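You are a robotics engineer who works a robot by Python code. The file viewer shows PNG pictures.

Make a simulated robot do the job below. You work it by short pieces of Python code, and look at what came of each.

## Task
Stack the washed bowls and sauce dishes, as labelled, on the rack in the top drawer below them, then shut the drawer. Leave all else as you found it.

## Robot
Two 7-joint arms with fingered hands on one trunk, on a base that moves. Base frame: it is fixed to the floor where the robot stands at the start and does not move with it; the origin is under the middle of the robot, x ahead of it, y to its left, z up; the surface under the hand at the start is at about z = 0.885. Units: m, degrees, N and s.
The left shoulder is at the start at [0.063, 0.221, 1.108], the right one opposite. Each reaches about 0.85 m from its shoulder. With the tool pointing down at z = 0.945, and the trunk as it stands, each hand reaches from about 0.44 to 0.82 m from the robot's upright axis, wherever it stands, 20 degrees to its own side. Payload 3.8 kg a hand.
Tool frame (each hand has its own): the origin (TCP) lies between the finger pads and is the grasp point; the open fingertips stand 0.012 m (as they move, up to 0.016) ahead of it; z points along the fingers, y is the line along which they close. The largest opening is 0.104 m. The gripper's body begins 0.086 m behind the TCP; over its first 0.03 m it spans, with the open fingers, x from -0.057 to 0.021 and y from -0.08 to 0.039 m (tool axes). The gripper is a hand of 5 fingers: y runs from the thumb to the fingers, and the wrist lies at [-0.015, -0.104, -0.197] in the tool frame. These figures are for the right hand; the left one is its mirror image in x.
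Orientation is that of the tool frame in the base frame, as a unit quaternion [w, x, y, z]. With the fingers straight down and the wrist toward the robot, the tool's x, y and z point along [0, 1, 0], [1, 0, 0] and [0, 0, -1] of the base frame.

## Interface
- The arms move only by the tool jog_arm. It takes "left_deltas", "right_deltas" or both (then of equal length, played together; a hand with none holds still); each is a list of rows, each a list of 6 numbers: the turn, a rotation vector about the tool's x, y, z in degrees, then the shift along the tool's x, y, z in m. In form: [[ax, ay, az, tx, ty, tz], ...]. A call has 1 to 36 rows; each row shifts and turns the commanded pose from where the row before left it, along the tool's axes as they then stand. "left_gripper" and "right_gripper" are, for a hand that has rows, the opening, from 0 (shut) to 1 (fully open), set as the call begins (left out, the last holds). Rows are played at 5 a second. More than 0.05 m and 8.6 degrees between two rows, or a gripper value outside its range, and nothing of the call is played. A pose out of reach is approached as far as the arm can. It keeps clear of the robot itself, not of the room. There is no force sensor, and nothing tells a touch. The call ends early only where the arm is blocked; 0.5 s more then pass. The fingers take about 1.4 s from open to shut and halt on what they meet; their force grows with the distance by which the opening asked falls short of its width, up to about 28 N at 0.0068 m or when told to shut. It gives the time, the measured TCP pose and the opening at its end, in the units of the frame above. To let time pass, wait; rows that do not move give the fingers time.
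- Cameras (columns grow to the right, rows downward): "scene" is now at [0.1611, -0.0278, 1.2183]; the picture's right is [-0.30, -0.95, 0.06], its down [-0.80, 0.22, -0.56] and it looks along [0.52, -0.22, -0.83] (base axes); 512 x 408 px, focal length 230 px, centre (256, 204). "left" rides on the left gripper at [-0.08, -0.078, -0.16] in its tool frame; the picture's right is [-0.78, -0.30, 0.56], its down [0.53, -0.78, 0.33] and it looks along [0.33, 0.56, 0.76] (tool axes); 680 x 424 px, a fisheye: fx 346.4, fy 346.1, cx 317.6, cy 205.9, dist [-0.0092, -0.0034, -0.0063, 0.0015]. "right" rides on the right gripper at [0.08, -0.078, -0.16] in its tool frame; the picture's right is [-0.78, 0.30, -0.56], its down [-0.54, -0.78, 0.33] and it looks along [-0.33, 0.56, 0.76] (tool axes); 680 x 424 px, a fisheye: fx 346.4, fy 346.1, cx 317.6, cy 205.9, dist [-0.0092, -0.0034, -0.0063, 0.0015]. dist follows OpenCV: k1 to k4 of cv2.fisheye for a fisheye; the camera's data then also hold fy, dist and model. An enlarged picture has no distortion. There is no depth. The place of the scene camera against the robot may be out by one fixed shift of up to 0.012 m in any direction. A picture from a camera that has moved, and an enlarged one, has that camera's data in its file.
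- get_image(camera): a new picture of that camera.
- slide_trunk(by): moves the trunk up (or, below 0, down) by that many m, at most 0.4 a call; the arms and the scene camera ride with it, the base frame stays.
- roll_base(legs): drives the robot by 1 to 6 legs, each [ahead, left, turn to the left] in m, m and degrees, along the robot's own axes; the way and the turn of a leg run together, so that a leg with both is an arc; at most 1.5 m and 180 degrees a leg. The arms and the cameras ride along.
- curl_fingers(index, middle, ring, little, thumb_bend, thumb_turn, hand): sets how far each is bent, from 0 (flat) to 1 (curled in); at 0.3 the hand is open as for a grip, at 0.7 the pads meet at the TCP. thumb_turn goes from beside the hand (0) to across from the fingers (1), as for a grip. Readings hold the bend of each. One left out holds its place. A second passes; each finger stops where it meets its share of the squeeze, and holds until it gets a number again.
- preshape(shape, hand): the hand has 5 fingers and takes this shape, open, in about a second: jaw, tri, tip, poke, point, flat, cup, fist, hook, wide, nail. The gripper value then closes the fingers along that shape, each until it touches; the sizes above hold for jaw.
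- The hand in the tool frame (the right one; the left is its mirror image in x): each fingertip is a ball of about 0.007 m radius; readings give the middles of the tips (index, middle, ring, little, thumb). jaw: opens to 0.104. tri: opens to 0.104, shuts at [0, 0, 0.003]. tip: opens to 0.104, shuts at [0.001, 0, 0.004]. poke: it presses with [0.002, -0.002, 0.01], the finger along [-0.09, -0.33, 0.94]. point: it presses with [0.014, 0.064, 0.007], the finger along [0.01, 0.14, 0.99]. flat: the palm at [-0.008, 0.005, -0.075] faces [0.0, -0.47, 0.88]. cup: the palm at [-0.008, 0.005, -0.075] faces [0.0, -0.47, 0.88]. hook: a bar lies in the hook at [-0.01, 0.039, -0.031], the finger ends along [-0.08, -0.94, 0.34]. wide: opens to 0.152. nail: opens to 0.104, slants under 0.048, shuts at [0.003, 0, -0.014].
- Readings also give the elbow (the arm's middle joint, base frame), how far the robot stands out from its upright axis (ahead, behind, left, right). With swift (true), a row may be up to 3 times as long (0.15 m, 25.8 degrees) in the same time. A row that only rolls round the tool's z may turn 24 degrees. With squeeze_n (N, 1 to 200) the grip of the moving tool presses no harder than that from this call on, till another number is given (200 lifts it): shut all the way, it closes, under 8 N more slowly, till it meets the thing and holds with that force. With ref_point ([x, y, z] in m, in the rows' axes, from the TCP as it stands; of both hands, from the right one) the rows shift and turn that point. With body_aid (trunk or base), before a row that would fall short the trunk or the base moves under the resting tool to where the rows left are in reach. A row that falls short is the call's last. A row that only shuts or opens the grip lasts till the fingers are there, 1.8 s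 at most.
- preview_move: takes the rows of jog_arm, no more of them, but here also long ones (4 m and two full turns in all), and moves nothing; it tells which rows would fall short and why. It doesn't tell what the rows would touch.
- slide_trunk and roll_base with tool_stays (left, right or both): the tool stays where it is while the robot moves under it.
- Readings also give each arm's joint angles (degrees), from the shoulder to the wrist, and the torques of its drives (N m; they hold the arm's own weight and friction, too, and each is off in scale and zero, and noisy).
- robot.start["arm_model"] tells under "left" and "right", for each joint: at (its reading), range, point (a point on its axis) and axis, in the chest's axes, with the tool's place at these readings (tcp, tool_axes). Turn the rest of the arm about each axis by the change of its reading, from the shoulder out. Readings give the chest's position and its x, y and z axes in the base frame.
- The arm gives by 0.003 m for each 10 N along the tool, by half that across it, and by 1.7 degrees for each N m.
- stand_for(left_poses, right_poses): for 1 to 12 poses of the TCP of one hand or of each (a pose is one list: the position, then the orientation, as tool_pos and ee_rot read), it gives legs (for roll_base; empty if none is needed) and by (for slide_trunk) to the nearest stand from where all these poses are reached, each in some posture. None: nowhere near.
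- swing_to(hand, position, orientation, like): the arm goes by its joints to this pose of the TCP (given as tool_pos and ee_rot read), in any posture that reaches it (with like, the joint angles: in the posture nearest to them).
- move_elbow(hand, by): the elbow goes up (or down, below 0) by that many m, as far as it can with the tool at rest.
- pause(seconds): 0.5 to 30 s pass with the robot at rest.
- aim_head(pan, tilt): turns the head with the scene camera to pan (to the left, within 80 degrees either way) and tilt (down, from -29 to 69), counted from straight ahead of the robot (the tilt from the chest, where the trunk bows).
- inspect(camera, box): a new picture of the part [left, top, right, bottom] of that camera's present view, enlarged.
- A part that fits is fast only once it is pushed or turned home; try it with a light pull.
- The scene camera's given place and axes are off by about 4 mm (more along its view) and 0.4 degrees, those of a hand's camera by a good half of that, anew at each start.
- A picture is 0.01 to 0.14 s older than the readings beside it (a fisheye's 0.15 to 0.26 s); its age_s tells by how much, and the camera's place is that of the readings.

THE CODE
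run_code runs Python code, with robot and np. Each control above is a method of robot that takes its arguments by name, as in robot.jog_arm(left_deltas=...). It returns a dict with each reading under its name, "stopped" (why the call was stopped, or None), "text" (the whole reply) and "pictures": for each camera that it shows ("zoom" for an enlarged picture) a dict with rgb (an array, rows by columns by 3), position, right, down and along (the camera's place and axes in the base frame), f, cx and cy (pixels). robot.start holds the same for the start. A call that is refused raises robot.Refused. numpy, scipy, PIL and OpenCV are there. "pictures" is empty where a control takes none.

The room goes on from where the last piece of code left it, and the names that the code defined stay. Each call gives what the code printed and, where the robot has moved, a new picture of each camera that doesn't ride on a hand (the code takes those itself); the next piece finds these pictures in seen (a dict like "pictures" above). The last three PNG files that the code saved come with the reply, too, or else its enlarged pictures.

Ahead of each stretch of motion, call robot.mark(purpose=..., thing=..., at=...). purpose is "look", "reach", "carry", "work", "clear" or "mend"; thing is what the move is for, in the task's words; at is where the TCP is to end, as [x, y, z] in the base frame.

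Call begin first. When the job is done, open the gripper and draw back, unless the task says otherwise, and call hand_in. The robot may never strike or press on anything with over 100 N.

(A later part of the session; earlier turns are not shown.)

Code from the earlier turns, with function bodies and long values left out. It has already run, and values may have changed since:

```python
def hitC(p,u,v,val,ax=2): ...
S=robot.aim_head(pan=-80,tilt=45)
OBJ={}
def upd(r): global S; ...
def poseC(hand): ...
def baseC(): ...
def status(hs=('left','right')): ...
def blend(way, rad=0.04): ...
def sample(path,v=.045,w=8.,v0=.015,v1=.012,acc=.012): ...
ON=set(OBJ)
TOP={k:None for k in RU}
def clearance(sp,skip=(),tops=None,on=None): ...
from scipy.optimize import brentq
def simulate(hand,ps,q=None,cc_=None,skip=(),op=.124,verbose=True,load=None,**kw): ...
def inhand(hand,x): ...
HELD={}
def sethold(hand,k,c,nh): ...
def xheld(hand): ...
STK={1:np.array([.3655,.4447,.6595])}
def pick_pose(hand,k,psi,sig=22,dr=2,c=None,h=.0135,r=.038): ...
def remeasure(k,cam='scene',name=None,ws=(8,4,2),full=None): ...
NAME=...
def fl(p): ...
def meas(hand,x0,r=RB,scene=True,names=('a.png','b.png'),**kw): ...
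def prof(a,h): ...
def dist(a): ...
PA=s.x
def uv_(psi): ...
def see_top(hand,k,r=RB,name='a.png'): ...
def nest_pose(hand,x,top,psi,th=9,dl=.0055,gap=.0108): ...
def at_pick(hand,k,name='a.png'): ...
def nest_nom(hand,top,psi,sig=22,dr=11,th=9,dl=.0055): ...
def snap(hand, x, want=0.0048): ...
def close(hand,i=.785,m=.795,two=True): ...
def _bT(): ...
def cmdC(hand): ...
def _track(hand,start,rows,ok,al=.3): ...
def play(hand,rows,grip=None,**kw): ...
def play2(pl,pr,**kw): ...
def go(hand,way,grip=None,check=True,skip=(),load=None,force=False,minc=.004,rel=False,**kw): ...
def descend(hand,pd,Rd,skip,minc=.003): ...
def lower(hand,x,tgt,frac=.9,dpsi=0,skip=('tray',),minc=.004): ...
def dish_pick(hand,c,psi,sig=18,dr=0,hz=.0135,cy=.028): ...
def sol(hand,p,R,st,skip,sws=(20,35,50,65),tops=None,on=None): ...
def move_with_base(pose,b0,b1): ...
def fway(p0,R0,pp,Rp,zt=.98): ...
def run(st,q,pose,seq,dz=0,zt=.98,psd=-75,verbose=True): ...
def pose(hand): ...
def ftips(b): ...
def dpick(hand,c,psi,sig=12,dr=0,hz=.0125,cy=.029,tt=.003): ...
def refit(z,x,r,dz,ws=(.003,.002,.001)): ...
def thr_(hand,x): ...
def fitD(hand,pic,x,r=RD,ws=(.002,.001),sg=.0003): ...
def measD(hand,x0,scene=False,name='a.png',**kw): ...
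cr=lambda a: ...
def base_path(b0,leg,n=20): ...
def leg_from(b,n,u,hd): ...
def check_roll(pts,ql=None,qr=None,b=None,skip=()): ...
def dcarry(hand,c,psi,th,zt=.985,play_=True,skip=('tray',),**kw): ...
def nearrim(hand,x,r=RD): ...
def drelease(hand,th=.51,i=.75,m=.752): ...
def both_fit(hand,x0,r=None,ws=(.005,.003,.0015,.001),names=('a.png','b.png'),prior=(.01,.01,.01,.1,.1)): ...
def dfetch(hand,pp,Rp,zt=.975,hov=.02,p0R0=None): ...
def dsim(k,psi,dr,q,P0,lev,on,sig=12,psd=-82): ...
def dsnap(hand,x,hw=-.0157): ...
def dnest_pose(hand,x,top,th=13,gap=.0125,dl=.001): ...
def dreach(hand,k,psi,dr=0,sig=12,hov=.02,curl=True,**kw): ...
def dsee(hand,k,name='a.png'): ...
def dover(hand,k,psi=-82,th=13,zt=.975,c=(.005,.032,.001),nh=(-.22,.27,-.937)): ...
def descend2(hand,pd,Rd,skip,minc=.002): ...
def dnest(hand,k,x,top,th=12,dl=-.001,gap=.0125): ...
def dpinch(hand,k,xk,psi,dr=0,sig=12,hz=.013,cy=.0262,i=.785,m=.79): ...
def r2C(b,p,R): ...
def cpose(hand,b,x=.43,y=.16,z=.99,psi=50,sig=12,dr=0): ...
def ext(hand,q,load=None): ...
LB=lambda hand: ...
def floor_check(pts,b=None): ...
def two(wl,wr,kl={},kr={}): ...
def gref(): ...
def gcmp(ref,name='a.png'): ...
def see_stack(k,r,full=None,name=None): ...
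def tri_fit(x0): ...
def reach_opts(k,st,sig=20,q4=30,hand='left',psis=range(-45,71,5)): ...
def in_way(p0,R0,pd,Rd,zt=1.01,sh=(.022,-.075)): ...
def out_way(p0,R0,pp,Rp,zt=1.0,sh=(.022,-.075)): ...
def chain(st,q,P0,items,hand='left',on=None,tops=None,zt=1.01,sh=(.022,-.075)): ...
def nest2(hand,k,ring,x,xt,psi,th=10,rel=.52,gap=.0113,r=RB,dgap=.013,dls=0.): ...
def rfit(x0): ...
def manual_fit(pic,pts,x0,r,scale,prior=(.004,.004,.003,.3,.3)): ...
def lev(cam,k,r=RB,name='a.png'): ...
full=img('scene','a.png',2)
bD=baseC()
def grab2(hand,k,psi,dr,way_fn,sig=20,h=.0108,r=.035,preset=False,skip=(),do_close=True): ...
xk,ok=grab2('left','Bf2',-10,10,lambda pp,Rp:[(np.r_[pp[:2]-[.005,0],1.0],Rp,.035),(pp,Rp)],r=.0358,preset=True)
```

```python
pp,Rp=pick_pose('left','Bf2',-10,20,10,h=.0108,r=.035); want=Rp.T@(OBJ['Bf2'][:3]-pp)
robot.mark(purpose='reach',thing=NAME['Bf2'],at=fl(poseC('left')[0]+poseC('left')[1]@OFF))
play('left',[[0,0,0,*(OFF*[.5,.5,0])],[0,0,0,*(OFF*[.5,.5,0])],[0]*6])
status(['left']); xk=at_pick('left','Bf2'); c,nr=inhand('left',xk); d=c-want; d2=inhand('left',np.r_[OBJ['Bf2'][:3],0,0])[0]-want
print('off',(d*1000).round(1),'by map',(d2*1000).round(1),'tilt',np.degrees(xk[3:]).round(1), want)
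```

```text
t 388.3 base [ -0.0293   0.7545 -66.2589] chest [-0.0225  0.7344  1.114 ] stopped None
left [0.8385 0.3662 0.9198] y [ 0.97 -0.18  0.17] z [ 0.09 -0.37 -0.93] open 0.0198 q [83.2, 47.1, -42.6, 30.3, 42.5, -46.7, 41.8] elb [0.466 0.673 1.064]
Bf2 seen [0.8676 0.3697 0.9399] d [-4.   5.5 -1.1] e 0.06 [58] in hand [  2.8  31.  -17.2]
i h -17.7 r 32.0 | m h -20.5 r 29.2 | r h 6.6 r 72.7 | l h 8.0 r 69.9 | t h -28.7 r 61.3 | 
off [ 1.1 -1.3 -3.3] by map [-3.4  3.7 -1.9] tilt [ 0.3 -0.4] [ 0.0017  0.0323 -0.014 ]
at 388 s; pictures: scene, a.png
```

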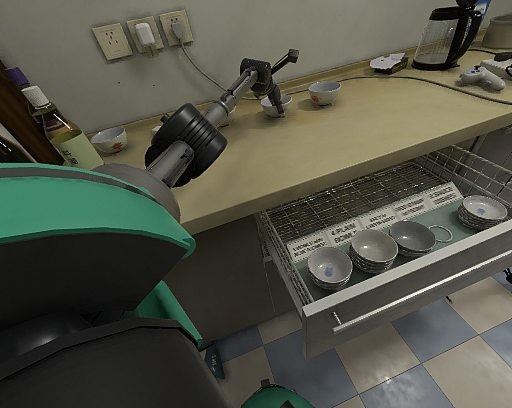

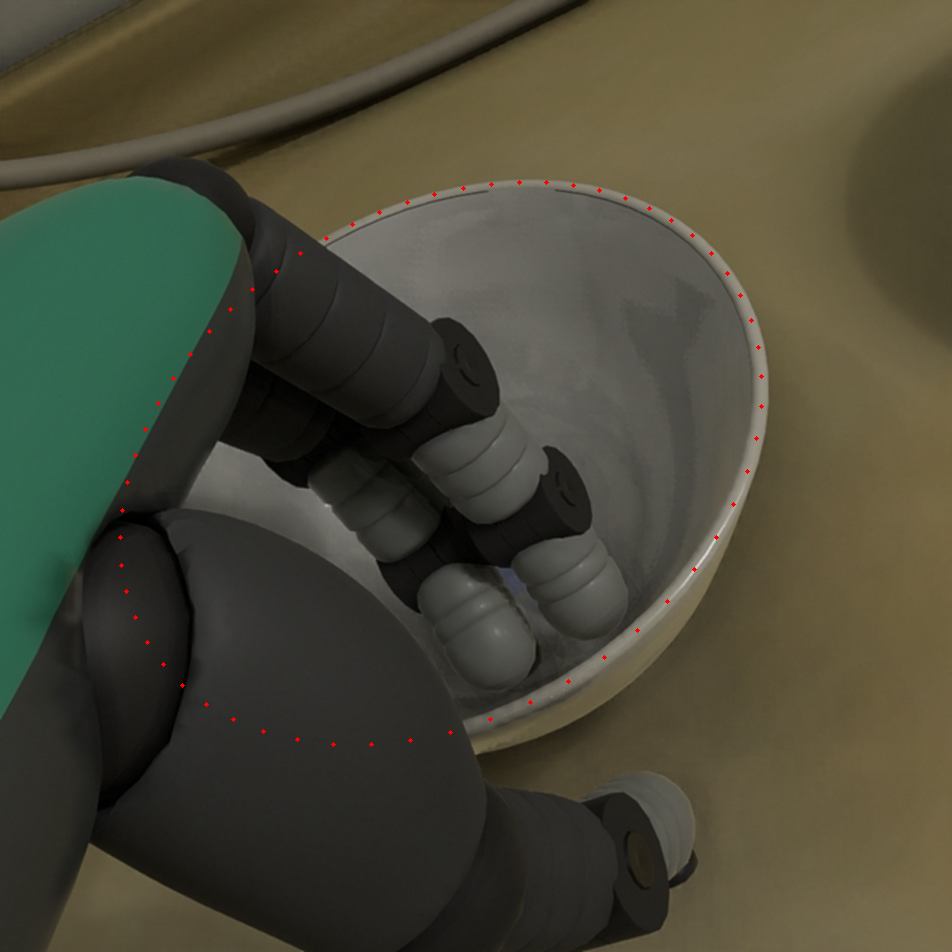

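```python
close('left',two=False); status(['left'])
xk=at_pick('left','Bf2'); print(np.degrees(xk[3:]))
```

```text
389.6 [0.74, 0.77, 0.0, 0.01, 0.69, 1.0] [[-6.3, -2.5, -3.0], [9.9, -3.5, -8.9], [-0.4, -15.6, 5.5]]
t 389.6 base [ -0.0293   0.7545 -66.2589] chest [-0.0225  0.7342  1.114 ] stopped None
left [0.8383 0.3656 0.9198] y [ 0.97 -0.18  0.17] z [ 0.09 -0.37 -0.93] open 0.0014 q [83.2, 47.1, -42.6, 30.2, 42.5, -46.7, 41.7] elb [0.466 0.673 1.064]
Bf2 seen [0.8773 0.3681 0.9351] d [ 5.7  3.9 -5.9] e 0.07 [56] in hand [  5.7  39.9 -11.5]
i h -8.8 r 44.0 | m h -9.1 r 42.7 | r h 9.3 r 64.0 | l h 11.6 r 63.7 | t h -20.4 r 54.7 | 
[-0.1706 -2.6013]
at 390 s; pictures: scene, a.png
```

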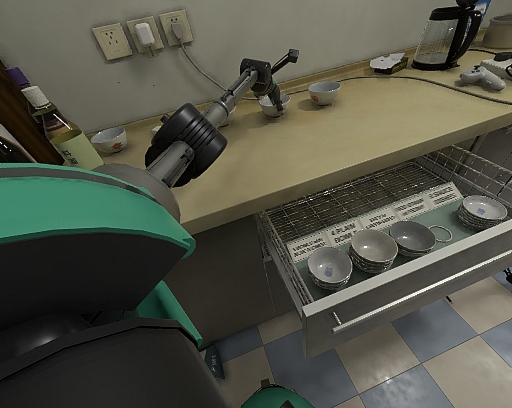

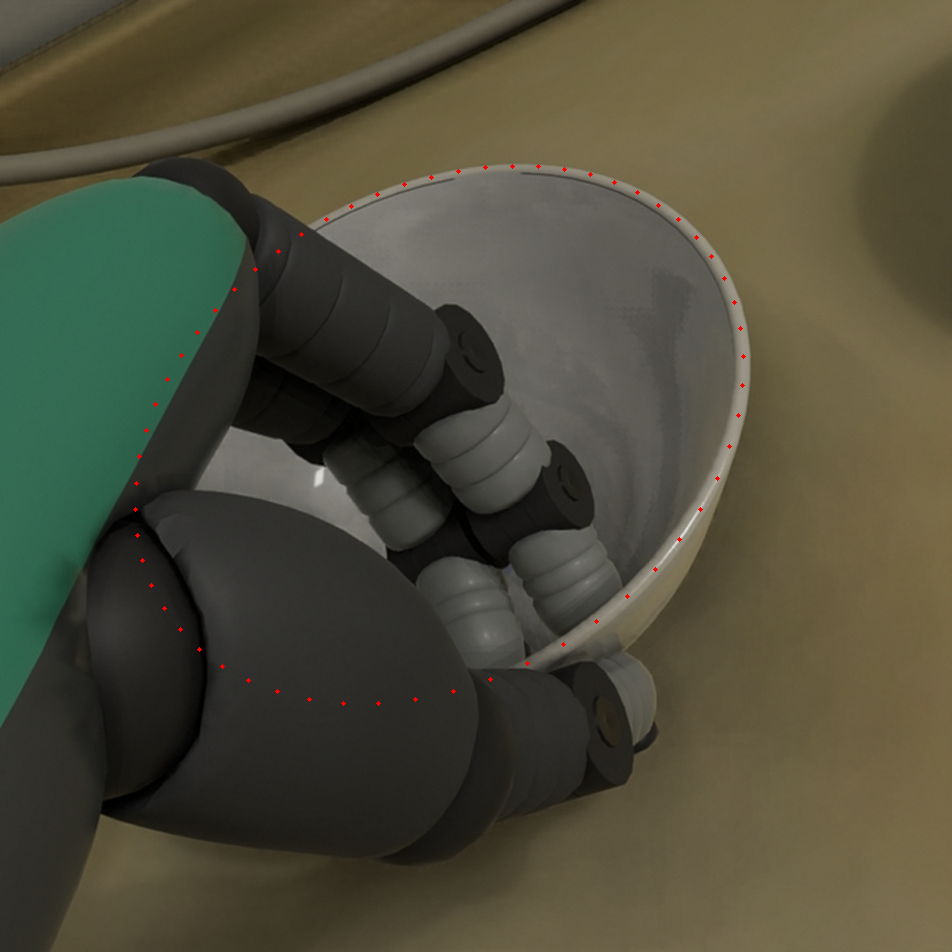

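```python
ON.discard('Bf2'); sethold('left','Bf2',(.005,.036,-.009),(-.32,.26,-.91))
print(ON, STK, TOP)
p0,R0=cmdC('left'); pd,Rd=nest_nom('left',STK[1],-62,20,13,10,.004)
print(p0,poseC('left')[0],pd)
way=in_way(p0,R0,pd,Rd,zt=1.01,sh=(.022,-.09))
ps=sample(blend([(p0,R0)]+way),v=.04); print(len(ps))
q,w,e,lw,Q=simulate('left',ps,skip=('Bf2',),load=HELD['left']['load'])
print(w,e,lw)
```

```text
{'Red', 'Wb', 'fu'} {1: array([0.3655, 0.4445, 0.6865]), 3: array([0.36 , 0.187, 0.675]), 2: array([0.362, 0.316, 0.701]), 5: array([ 0.361 , -0.0715,  0.666 ])} {1: 0.687, 2: 0.702, 3: 0.675, 4: None, 5: 0.667}
[0.8408 0.3677 0.9209] [0.8383 0.3656 0.9198] [0.3416 0.4692 0.7021]
24
  rows 23 clear 22 counter sph 38 row 17 | load -2 counter 0| err 0.2 | lim j4 10 | dq 18 | q [ 32.  89. -57. 134.  23. -34.  89.] elb [0.47 0.88 1.08]
(np.float64(0.02215416338662269), 'counter', np.int64(38), 17) 0.00017568348421072768 (np.float64(-0.00230575564109858), 'counter', 0)
at 390 s; pictures: none, as the robot has not moved
```

```python
def loadclear(hand,ps,skip=()):
    ld=HELD[hand]['load']; out=[]
    for p,R in ps:
        L=np.c_[ld[:,:3]@R.T+p,ld[:,3]]; c=clearance(L,skip=skip); out.append((int(round(c[0]*1000)),c[1]))
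    return out
for i,((p,R),c) in enumerate(zip(ps,loadclear('left',ps,('Bf2',)))): print(i,p.round(3),c)
```

```text
0 [0.841 0.368 0.921] (-9, 'counter')
1 [0.841 0.368 0.935] (5, 'counter')
2 [0.841 0.368 0.96 ] (30, 'counter')
3 [0.832 0.368 0.995] (65, 'counter')
4 [0.797 0.369 1.01 ] (79, 'counter')
5 [0.758 0.37  1.01 ] (79, 'counter')
6 [0.718 0.371 1.01 ] (79, 'counter')
7 [0.679 0.372 1.01 ] (78, 'counter')
8 [0.64  0.373 1.01 ] (78, 'counter')
9 [0.6   0.373 1.01 ] (77, 'counter')
10 [0.561 0.374 1.01 ] (77, 'counter')
11 [0.521 0.375 1.01 ] (76, 'counter')
12 [0.482 0.376 1.01 ] (76, 'counter')
13 [0.442 0.377 1.01 ] (76, 'counter')
14 [0.404 0.379 1.003] (77, 'counter')
15 [0.374 0.382 0.979] (73, 'counter')
16 [0.362 0.386 0.942] (59, 'counter')
17 [0.36  0.39  0.903] (42, 'counter')
18 [0.358 0.394 0.864] (40, 'counter')
19 [0.356 0.404 0.826] (44, 'counter')
20 [0.351 0.427 0.801] (49, 's2')
21 [0.346 0.447 0.783] (43, 's2')
22 [0.343 0.461 0.771] (31, 's1')
23 [0.342 0.469 0.764] (24, 's1')
at 390 s; pictures: none, as the robot has not moved
```

```python
robot.mark(purpose='carry',thing=NAME['Bf2'],at=fl(pd))
go('left',way,skip=('Bf2',),v=.04)
status(['left']); print(S['left_bend'])
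x=meas('left',xheld('left'),drs=(-5,0,5),sds=(-2,2))
xt=see_top('left',1,name='c.png')
```

```text
rows 23 clear 22 counter sph 38 row 17 | load 9000 None None| err 0.2 | lim j4 10 | dq 18 | q [ 32.  89. -57. 134.  23. -34.  89.] elb [0.47 0.88 1.08]
   track left [-3.5  2.  -1.4] [-0.08  0.07 -0.4 ]
t 394.7 base [ -0.0293   0.7545 -66.2589] chest [-0.0225  0.7344  1.1144] stopped None
left [0.3381 0.4712 0.7627] y [ 0.46 -0.89  0.04] z [-0.29 -0.2  -0.94] open 0.0015 q [34.4, 89.2, -59.9, 134.6, 21.7, -33.3, 89.8] elb [0.473 0.879 1.087]
[0.74, 0.77, 0.0, 0.01, 0.69, 1.0]
droop 11.8 side -2.2 score 39 rim [0.3644 0.445  0.7804] tilt [11.5  3.5] in hand [  4.7  36.  -19.2] [-0.377  0.243 -0.894] e 0.04 [45]
i h -19.7 r 38.5 | m h -18.4 r 36.4 | r h 8.6 r 66.9 | l h 7.4 r 64.8 | t h -32.7 r 47.2 | 
  scene droop 11.0 side -3.0 rim [0.3631 0.4454 0.7827] tilt [11.1  2.4] in hand [  3.   35.2 -21.1] [-0.39   0.228 -0.892] e 0.10 [49]
top of 1 [0.364  0.4428 0.6865] was [0.3655 0.4445 0.6865] e 0.05 [28]
at 395 s; pictures: scene, a.png, b.png, c.png
```

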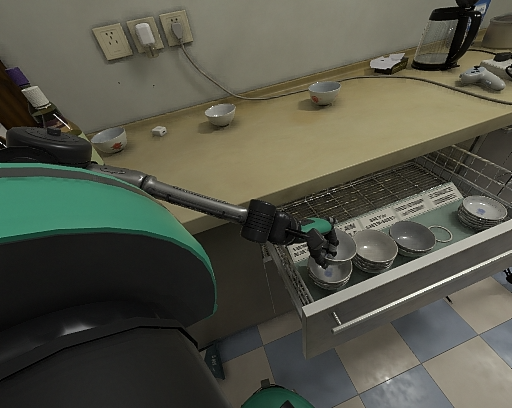

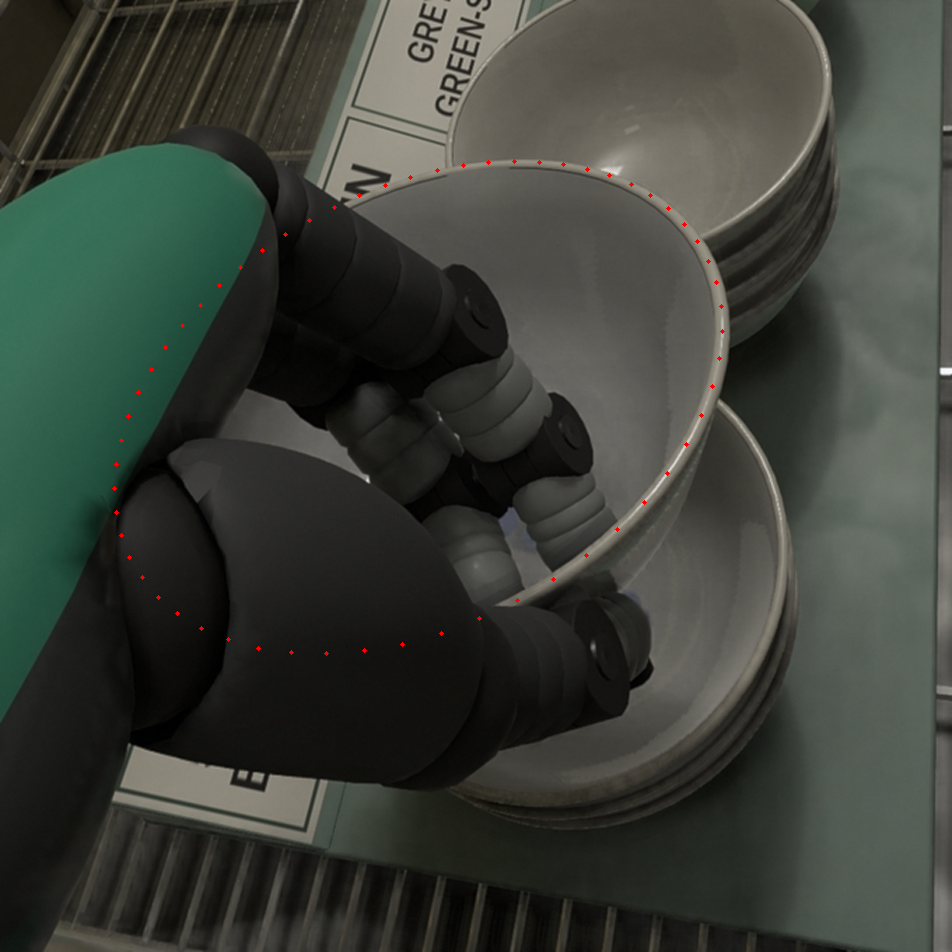

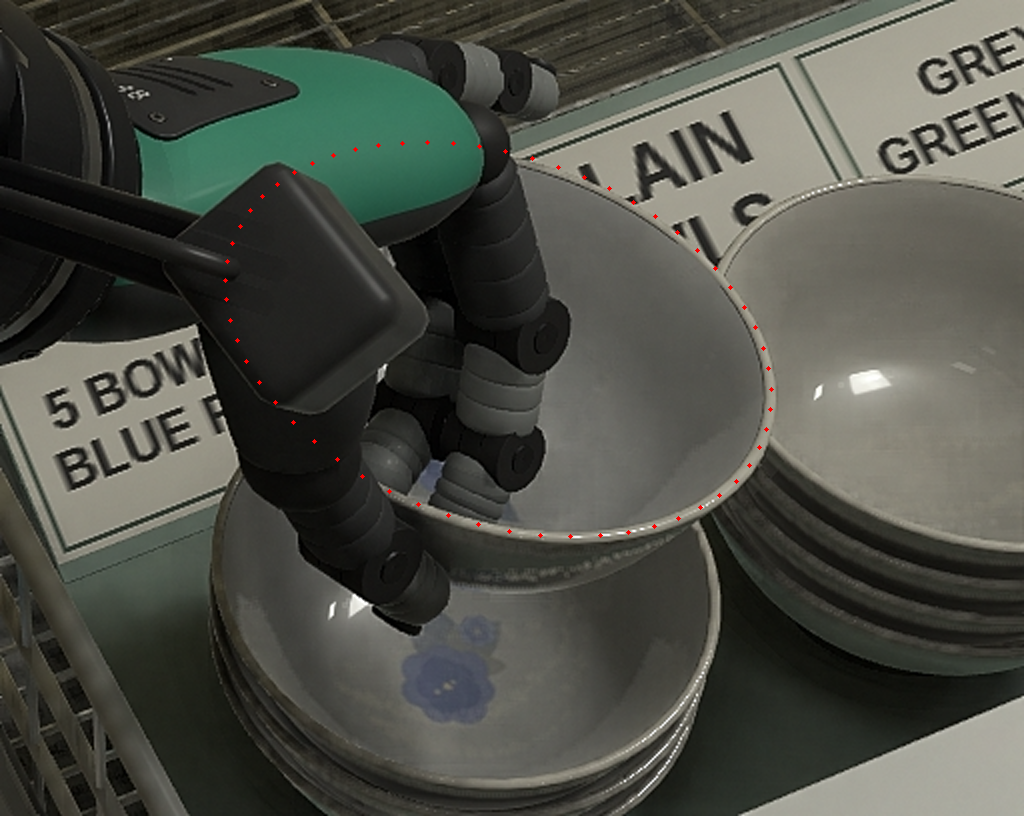

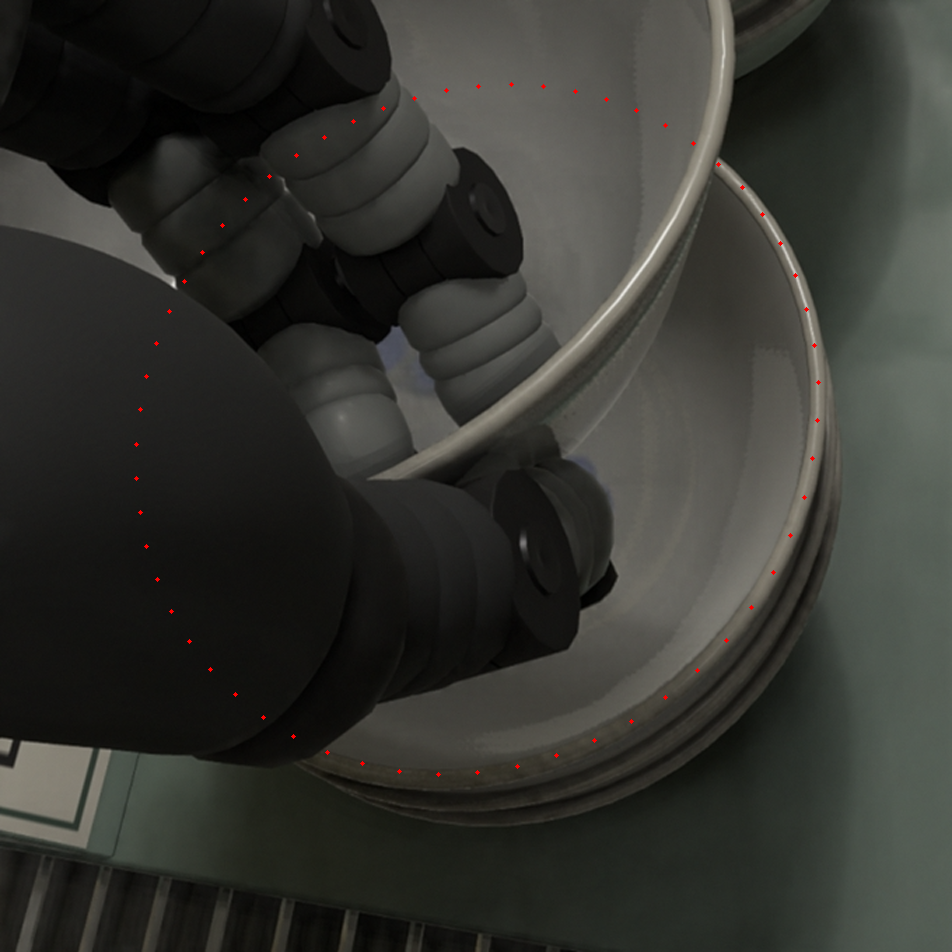

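```python
print(PA)
xs_=snap('left',x)
top=np.r_[xt[:2]*.6+STK[1][:2]*.4,STK[1][2]]
for th in (0,4,7,10,13,16):
    p,R=nest_pose('left',xs_,top,-62,th,0,.0113); zc=(p+R@HELD['left']['c'])[2]-top[2]; t=np.radians(th)
    dl=brentq(lambda d:(.0527-d)*np.cos(t)+zc*np.sin(t)-prof(PA,(.0527-d)*np.sin(t)-zc*np.cos(t)),-.01,.03)-.0025
    print(th,'zc %.1f dl %.1f'%(zc*1000,dl*1000))
```

```text
[ 0.017   0.0067 -0.0032  0.0177]
snap -0.9 i h -20.3 r 37.8 | m h -19.0 r 35.7 | r h 8.0 r 67.6 | l h 6.8 r 65.4 | t h -33.3 r 46.5 | 
rim will be 44.6 above
0 zc 44.6 dl 20.2
rim will be 41.5 above
4 zc 41.5 dl 16.0
rim will be 39.0 above
7 zc 39.0 dl 14.1
rim will be 36.4 above
10 zc 36.4 dl 12.5
rim will be 33.8 above
13 zc 33.8 dl 10.8
rim will be 31.1 above
16 zc 31.1 dl 8.7
at 395 s; pictures: none, as the robot has not moved
```

```python
xr=nest2('left','Bf2',1,x,xt,-62,14,rel=.52)
print(xr, STK[1])
```

```text
snap -0.9 i h -20.3 r 37.8 | m h -19.0 r 35.7 | r h 8.0 r 67.6 | l h 6.8 r 65.4 | t h -33.3 r 46.5 | 
rim will be 32.9 above
far shift 10.2
  rows 5 clear 29 sideL sph 26 row 4 | load 9000 None None| err 0.1 | lim j4 9 | dq 3 | q [ 32.  80. -62. 123.  19. -29.  89.] elb [0.47 0.86 1.04]
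asked [0.3424 0.4603 0.7027] is [0.3399 0.4584 0.7024] [0.74, 0.77, 0.0, 0.01, 0.69, 1.0]
397.4 [0.73, 0.74, 0.0, 0.01, 0.48, 1.0] [[-6.0, 0.0, 0.0], [11.0, -0.0, -3.0], [-0.0, -34.0, 4.0]] [0.3398 0.4586 0.7024]
droop 2.4 side 1.2 score 38 rim [0.3657 0.4456 0.7041] tilt [1.5 2.2] in hand [15.  23.6 -8. ] [-0.366  0.044 -0.93 ] e 0.03 [40]
i h -0.9 r 32.5 | m h -3.8 r 24.6 | r h 11.8 r 76.4 | l h 15.3 r 69.4 | t h -7.8 r 60.1 | 
  scene droop 2.3 side 0.3 rim [0.3665 0.4428 0.701 ] tilt [1.8 1.3] in hand [15.6 26.4 -4.9] [-0.38   0.042 -0.924] e 0.07 [47]
[0.3657 0.4456 0.7041 0.0265 0.038 ] [0.3657 0.4456 0.7041]
at 397 s; pictures: scene, a.png, b.png
```

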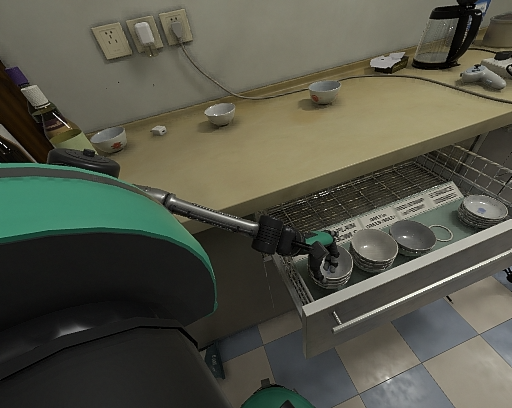

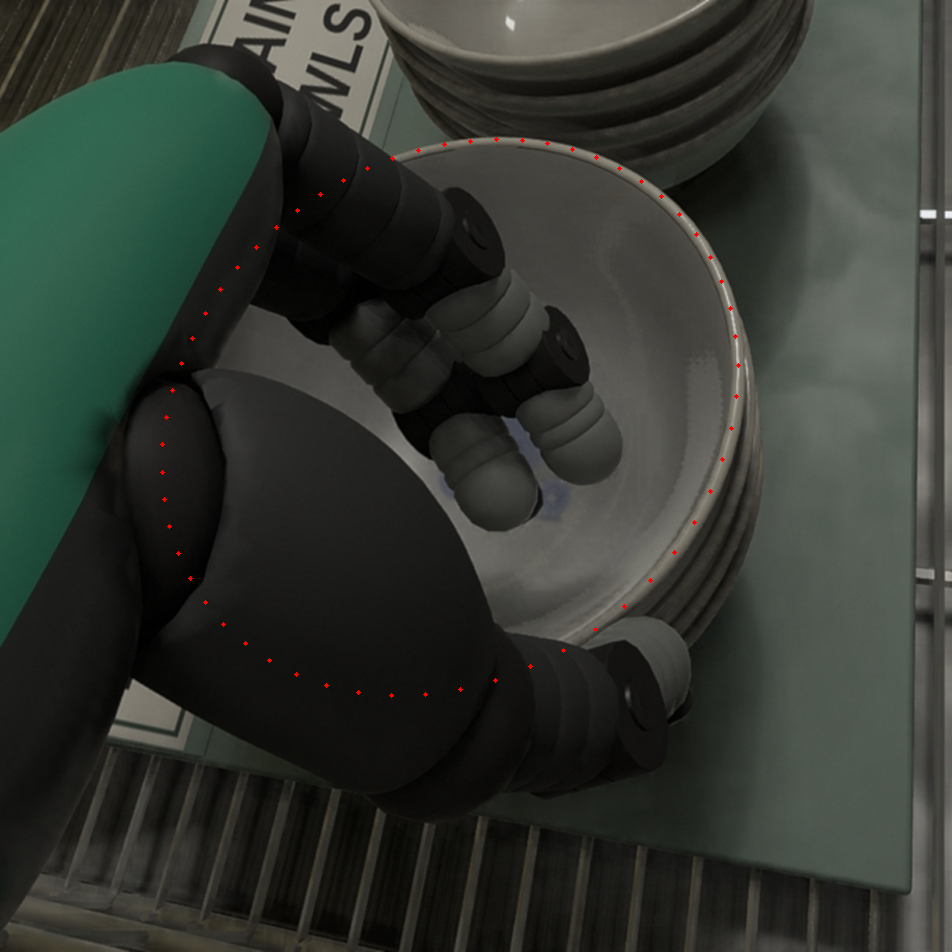

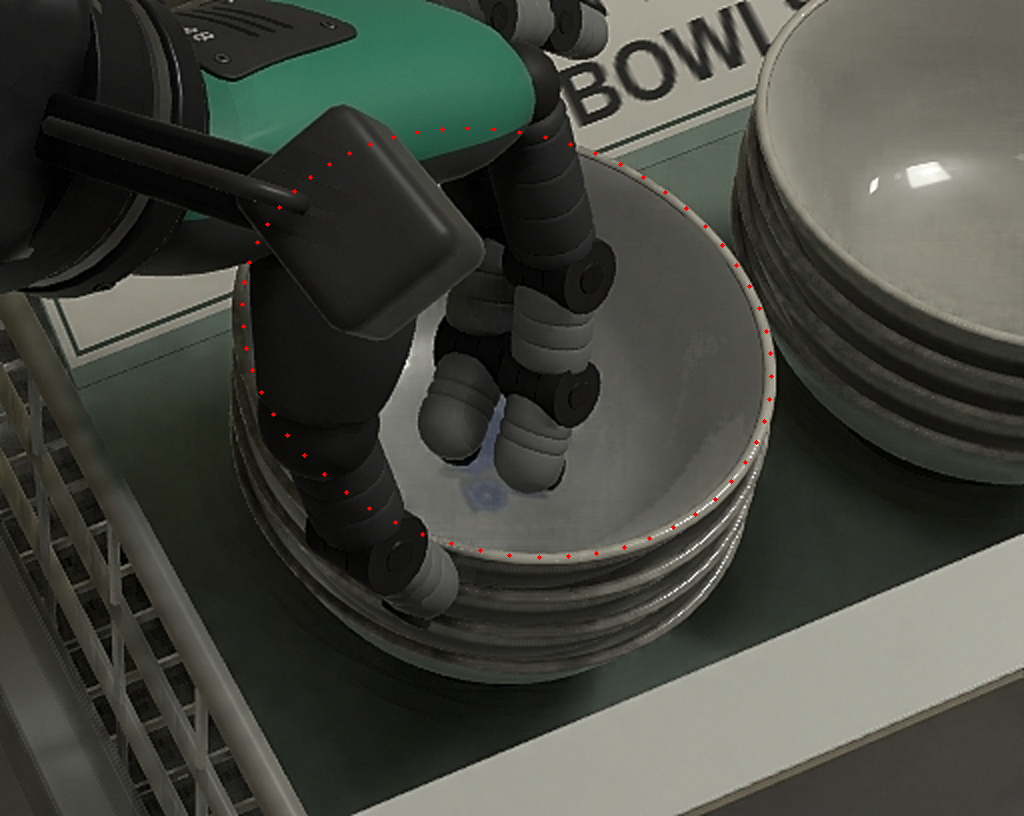

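```python
STK[1]=np.array([0.3658,0.4445,0.7015]); TOP[1]=0.7025
print(OBJ['Wb'])
remeasure('Wb')
print(OBJ['Wb'])
```

```text
[0.9206 0.5575 0.941  0.0545]
Wb scene [0.9207 0.5575] was [0.9206 0.5575] d [ 0. -0.] e 0.54 [79]
[0.9206 0.5575 0.941  0.0545]
at 397 s; pictures: 1042_zoom.png
```

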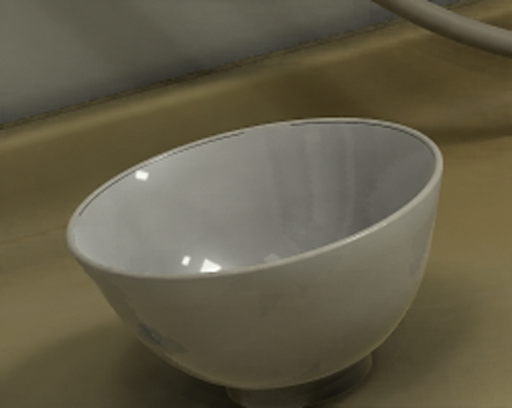

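```python
p0,R0=cmdC('left'); print(p0,poseC('left')[0])
def out2(p0,R0,pp,Rp,psi=-62,zt=1.0,sh=(.022,-.09)):
    w=out_way(p0,R0,pp,Rp,zt=zt,sh=sh)
    return [(p0-uv_(psi)*.005+[0,0,.014],R0,.005),(p0-uv_(psi)*.002+[0,0,.05],R0,.015)]+w[1:]
for psi,dr in((0,3),(0,7),(5,5),(10,7),(-5,5),(10,10)):
    pp,Rp=pick_pose('left','Wb',psi,20,dr,h=.0108,r=.035)
    ps=sample(blend([(p0,R0)]+out2(p0,R0,pp,Rp)),v1=.004,v0=.01); print(psi,dr,end='')
    simulate('left',ps,skip=('Wb','tray','s1'))
```

```text
[0.3417 0.4597 0.7026] [0.3398 0.4586 0.7024]
0 3  rows 25 clear 20 counter sph 38 row 5 | load 9000 None None| err 0.1 | lim j4 14 | dq 13 | q [ 73.  70. -42.  42.  59. -54.  42.] elb [0.49 0.79 1.07]
0 7  rows 25 clear 20 counter sph 38 row 5 | load 9000 None None| err 0.1 | lim j4 14 | dq 12 | q [ 68.  73. -43.  48.  59. -50.  47.] elb [0.49 0.81 1.07]
5 5  rows 25 clear 20 counter sph 38 row 5 | load 9000 None None| err 0.1 | lim j4 14 | dq 12 | q [ 71.  71. -43.  47.  53. -54.  53.] elb [0.49 0.79 1.07]
10 7  rows 25 clear 20 counter sph 38 row 5 | load 9000 None None| err 0.1 | lim j4 14 | dq 12 | q [ 70.  71. -44.  50.  47. -55.  63.] elb [0.49 0.79 1.07]
-5 5  rows 25 clear 21 counter sph 38 row 5 | load 9000 None None| err 0.1 | lim j4 14 | dq 13 | q [ 70.  72. -42.  43.  65. -51.  35.] elb [0.49 0.8  1.07]
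10 10  rows 25 clear 20 counter sph 38 row 5 | load 9000 None None| err 0.1 | lim j4 14 | dq 11 | q [ 67.  73. -45.  53.  45. -53.  67.] elb [0.49 0.8  1.07]
at 397 s; pictures: none, as the robot has not moved
```

```python
p0,R0=cmdC('left')
xk,ok=grab2('left','Wb',0,8,lambda pp,Rp: out2(p0,R0,pp,Rp),sig=20,h=.0100,r=.035,preset=False,skip=('s1',))
print(ok)
lev('scene',1)
```

```text
rows 25 clear 20 counter sph 38 row 5 | load 9000 None None| err 0.1 | lim j4 14 | dq 11 | q [ 67.  74. -44.  50.  59. -49.  49.] elb [0.49 0.81 1.07]
   track left [ 0.5  2.3 -0.6] [-0.07  0.06  0.14]
t 402.8 base [ -0.0293   0.7545 -66.2589] chest [-0.0233  0.7343  1.1179] stopped None
left [0.8911 0.5533 0.9234] y [0.99 0.   0.13] z [ 0.12 -0.35 -0.93] open 0.0176 q [65.7, 73.9, -41.9, 49.6, 57.9, -48.6, 48.6] elb [0.484 0.811 1.072]
[0.73, 0.74, 0.0, 0.01, 0.49, 1.0]
Wb seen [0.9188 0.5603 0.9434] d [-1.8  2.8  2.4] e 0.08 [56] in hand [  0.9  30.1 -17.6]
i h -17.9 r 30.7 | m h -20.8 r 28.4 | r h 3.4 r 74.5 | l h 5.2 r 72.0 | t h -26.8 r 60.0 | 
off [-0.7 -1.9 -3.3] by map [-2.5 -0.4  0.2] tilt [0.9 0.2]
404.0 [0.74, 0.77, 0.0, 0.01, 0.68, 1.0] [[-5.3, -1.3, -4.1], [10.9, -2.6, -10.2], [0.4, -14.9, 4.0]]
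True
scene 1 [0.365  0.4442 0.7029] tilt [1.1 1.2] score 58 e 0.11 [80]
at 404 s; pictures: scene, a.png
```

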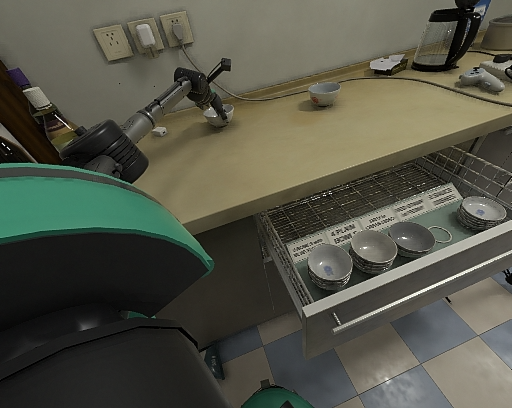

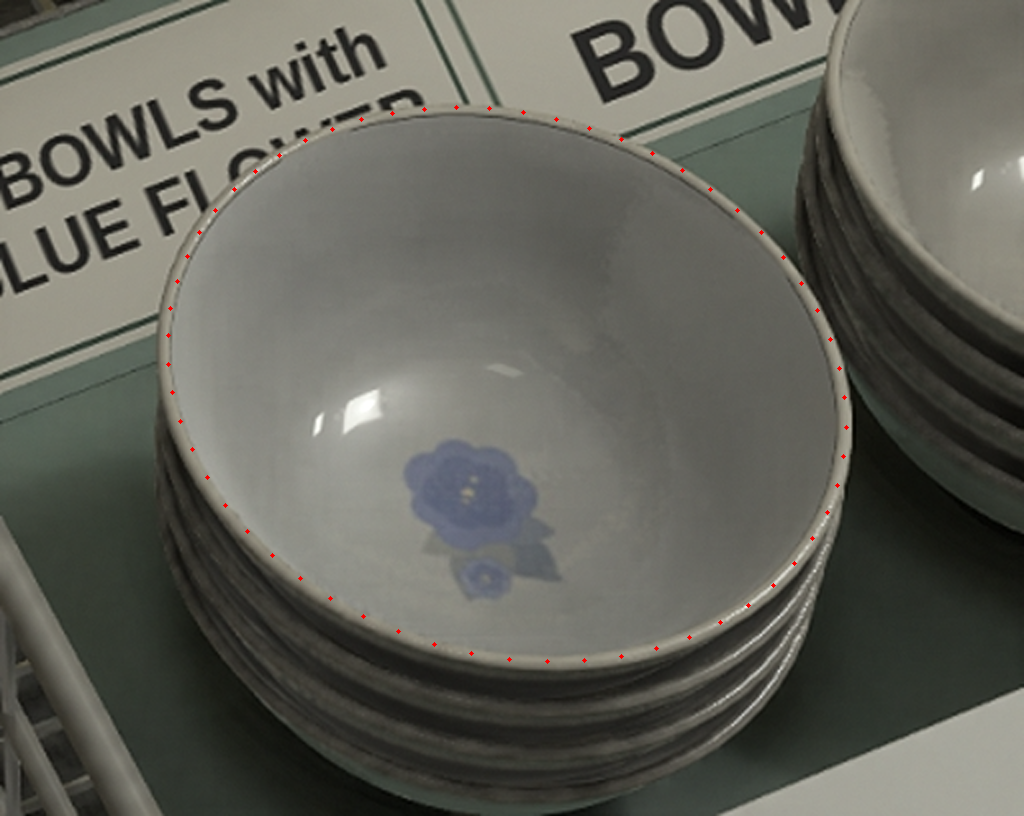

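```python
STK[1]=np.array([0.3652,0.4443,0.7015])
ON.discard('Wb'); sethold('left','Wb',(.005,.036,-.015),(-.36,.25,-.90))
p0,R0=cmdC('left'); pd,Rd=nest_nom('left',STK[1],-62,20,13,12,.006)
way=in_way(p0,R0,pd,Rd,zt=1.01,sh=(.022,-.09))
ps=sample(blend([(p0,R0)]+way),v=.04); lc=loadclear('left',ps,('Wb',)); print(lc)
if min(c[0] for c in lc[2:])>12:
    robot.mark(purpose='carry',thing=NAME['Wb'],at=fl(pd))
    go('left',way,skip=('Wb',),v=.04)
    status(['left']); print(S['left_bend'])
    x=meas('left',xheld('left'),drs=(-5,0,5),sds=(-2,2))
    xt=see_top('left',1,name='c.png')
```

```text
[(-2, 'counter'), (11, 'counter'), (36, 'counter'), (70, 'counter'), (84, 'counter'), (83, 'counter'), (83, 'counter'), (83, 'counter'), (82, 'counter'), (82, 'counter'), (82, 'counter'), (81, 'counter'), (81, 'counter'), (81, 'counter'), (80, 'counter'), (80, 'counter'), (80, 'counter'), (78, 'counter'), (62, 'counter'), (45, 'counter'), (37, 'counter'), (41, 'counter'), (49, 'counter'), (46, 's1'), (34, 's1'), (27, 's1')]
  rows 25 clear 22 counter sph 38 row 19 | load 9000 None None| err 0.1 | lim j4 10 | dq 11 | q [ 38.  89. -60. 134.  31. -35.  84.] elb [0.47 0.88 1.09]
   track left [-1.1  1.  -0.5] [-0.05  0.09 -0.17]
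t 409.4 base [ -0.0293   0.7545 -66.2589] chest [-0.0217  0.7342  1.1151] stopped None
left [0.341  0.4686 0.7781] y [ 0.47 -0.88  0.  ] z [-0.31 -0.17 -0.94] open 0.0019 q [39.0, 90.0, -60.4, 135.1, 31.7, -35.0, 83.6] elb [0.471 0.881 1.094]
[0.75, 0.77, 0.0, 0.01, 0.68, 1.0]
droop 12.7 side 1.3 score 40 rim [0.3716 0.4417 0.7865] tilt [10.7  7.1] in hand [ 10.7  38.1 -12.9] [-0.321  0.224 -0.92 ] e 0.05 [49]
i h -11.8 r 41.8 | m h -10.9 r 40.7 | r h 16.5 r 61.9 | l h 17.1 r 59.4 | t h -24.1 r 51.1 | 
  scene droop 12.5 side 0.6 rim [0.3707 0.4411 0.7872] tilt [10.7  6.3] in hand [  9.5  38.2 -13.1] [-0.333  0.219 -0.917] e 0.12 [46]
top of 1 [0.3662 0.4461 0.7015] was [0.3652 0.4443 0.7015] e 0.04 [30]
at 409 s; pictures: scene, a.png, b.png, c.png
```

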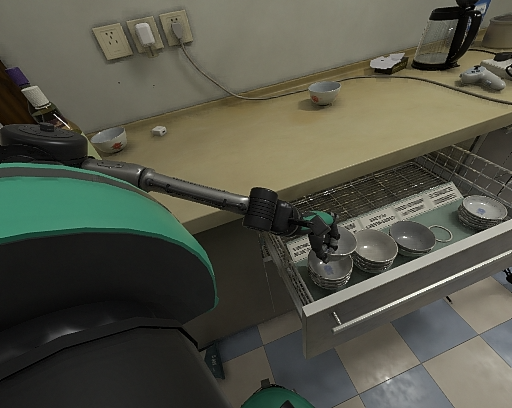

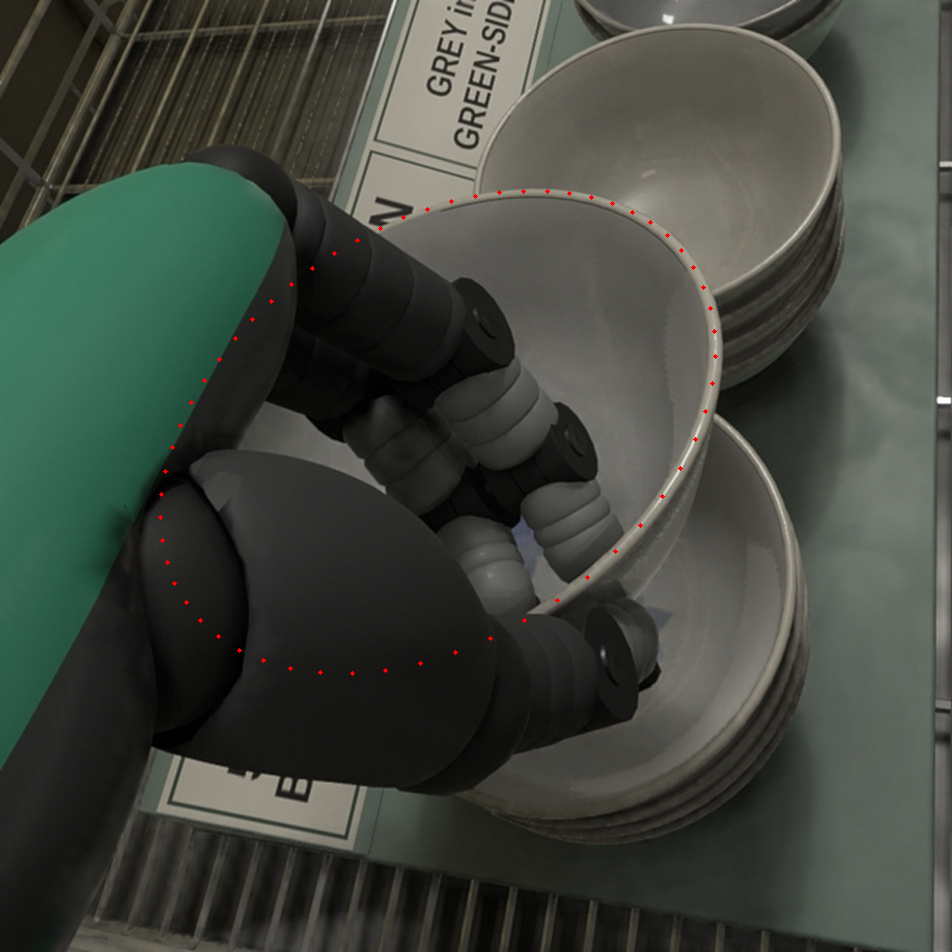

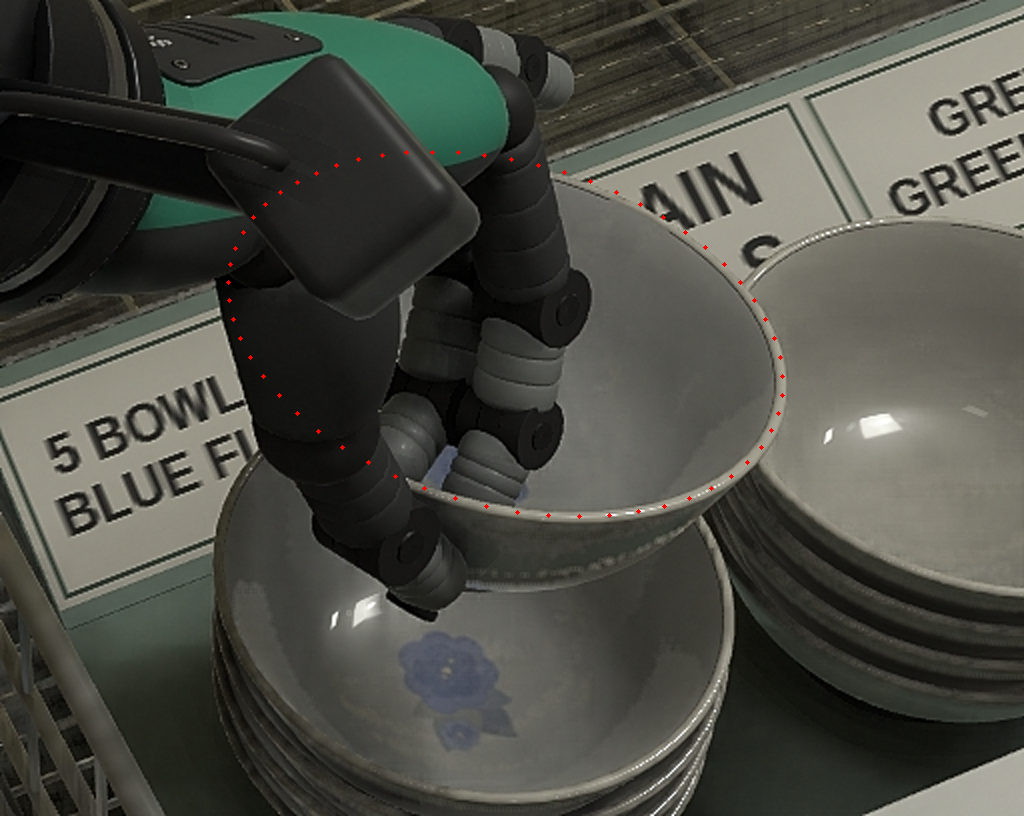

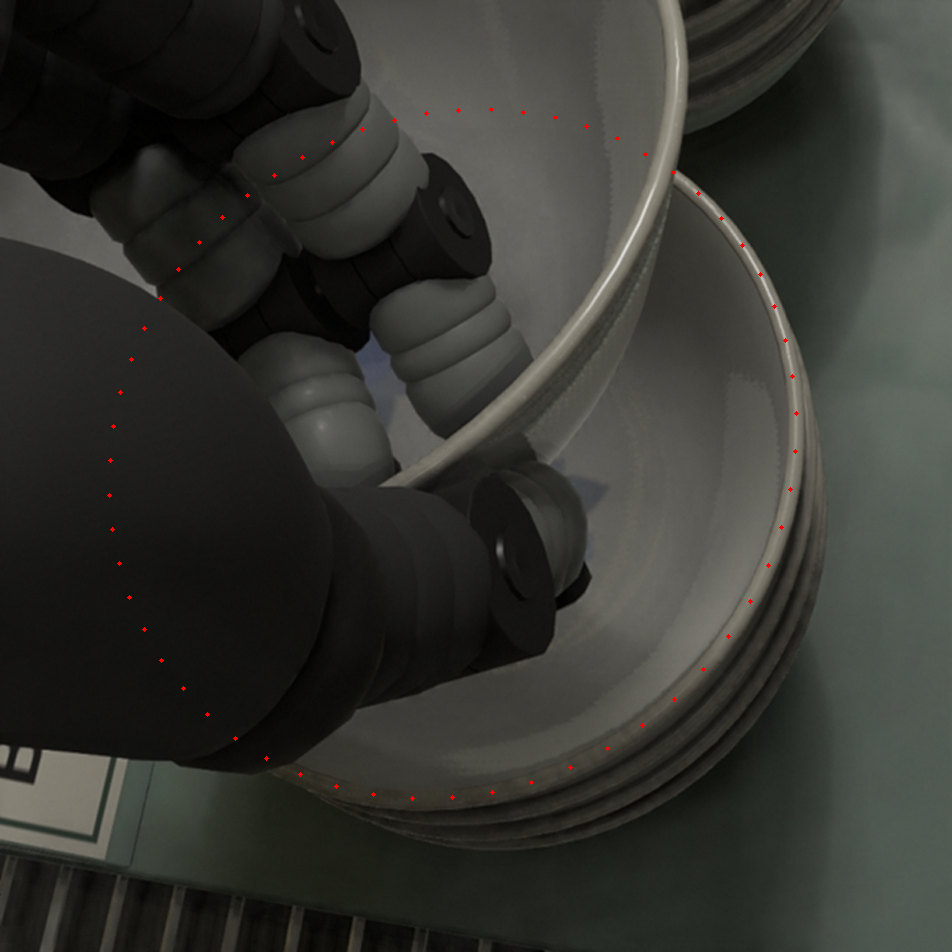

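```python
xr=nest2('left','Wb',1,x,xt,-62,10,rel=.50)
print(xr, STK[1])
```

```text
snap 0.0 i h -11.7 r 41.8 | m h -10.9 r 40.7 | r h 16.5 r 61.9 | l h 17.1 r 59.4 | t h -24.1 r 51.2 | 
rim will be 26.5 above
far shift 5.6
  rows 5 clear 28 sideL sph 27 row 4 | load 9000 None None| err 0.0 | lim j4 9 | dq 6 | q [ 33.  82. -65. 129.  11. -34.  94.] elb [0.47 0.87 1.05]
asked [0.3381 0.4669 0.7175] is [0.3381 0.4672 0.7164] [0.75, 0.77, 0.0, 0.01, 0.68, 1.0]
412.1 [0.73, 0.74, 0.0, 0.01, 0.49, 1.0] [[-4.0, 0.0, -1.0], [11.0, -1.0, -4.0], [0.0, -34.0, 3.0]] [0.3381 0.4661 0.7168]
droop 3.5 side 2.2 score 41 rim [0.3666 0.4442 0.7143] tilt [2.  3.6] in hand [15.4 32.6 -0.9] [-0.29   0.113 -0.95 ] e 0.04 [46]
i h 2.1 r 37.8 | m h -0.1 r 34.3 | r h 24.4 r 66.5 | l h 28.2 r 61.7 | t h -6.5 r 68.6 | 
  scene droop 3.6 side 1.8 rim [0.3654 0.4438 0.7146] tilt [2.3 3.3] in hand [14.1 32.4 -0.8] [-0.296  0.115 -0.948] e 0.06 [47]
[0.3666 0.4442 0.7143 0.0352 0.062 ] [0.3666 0.4442 0.7143]
at 412 s; pictures: scene, a.png, b.png
```

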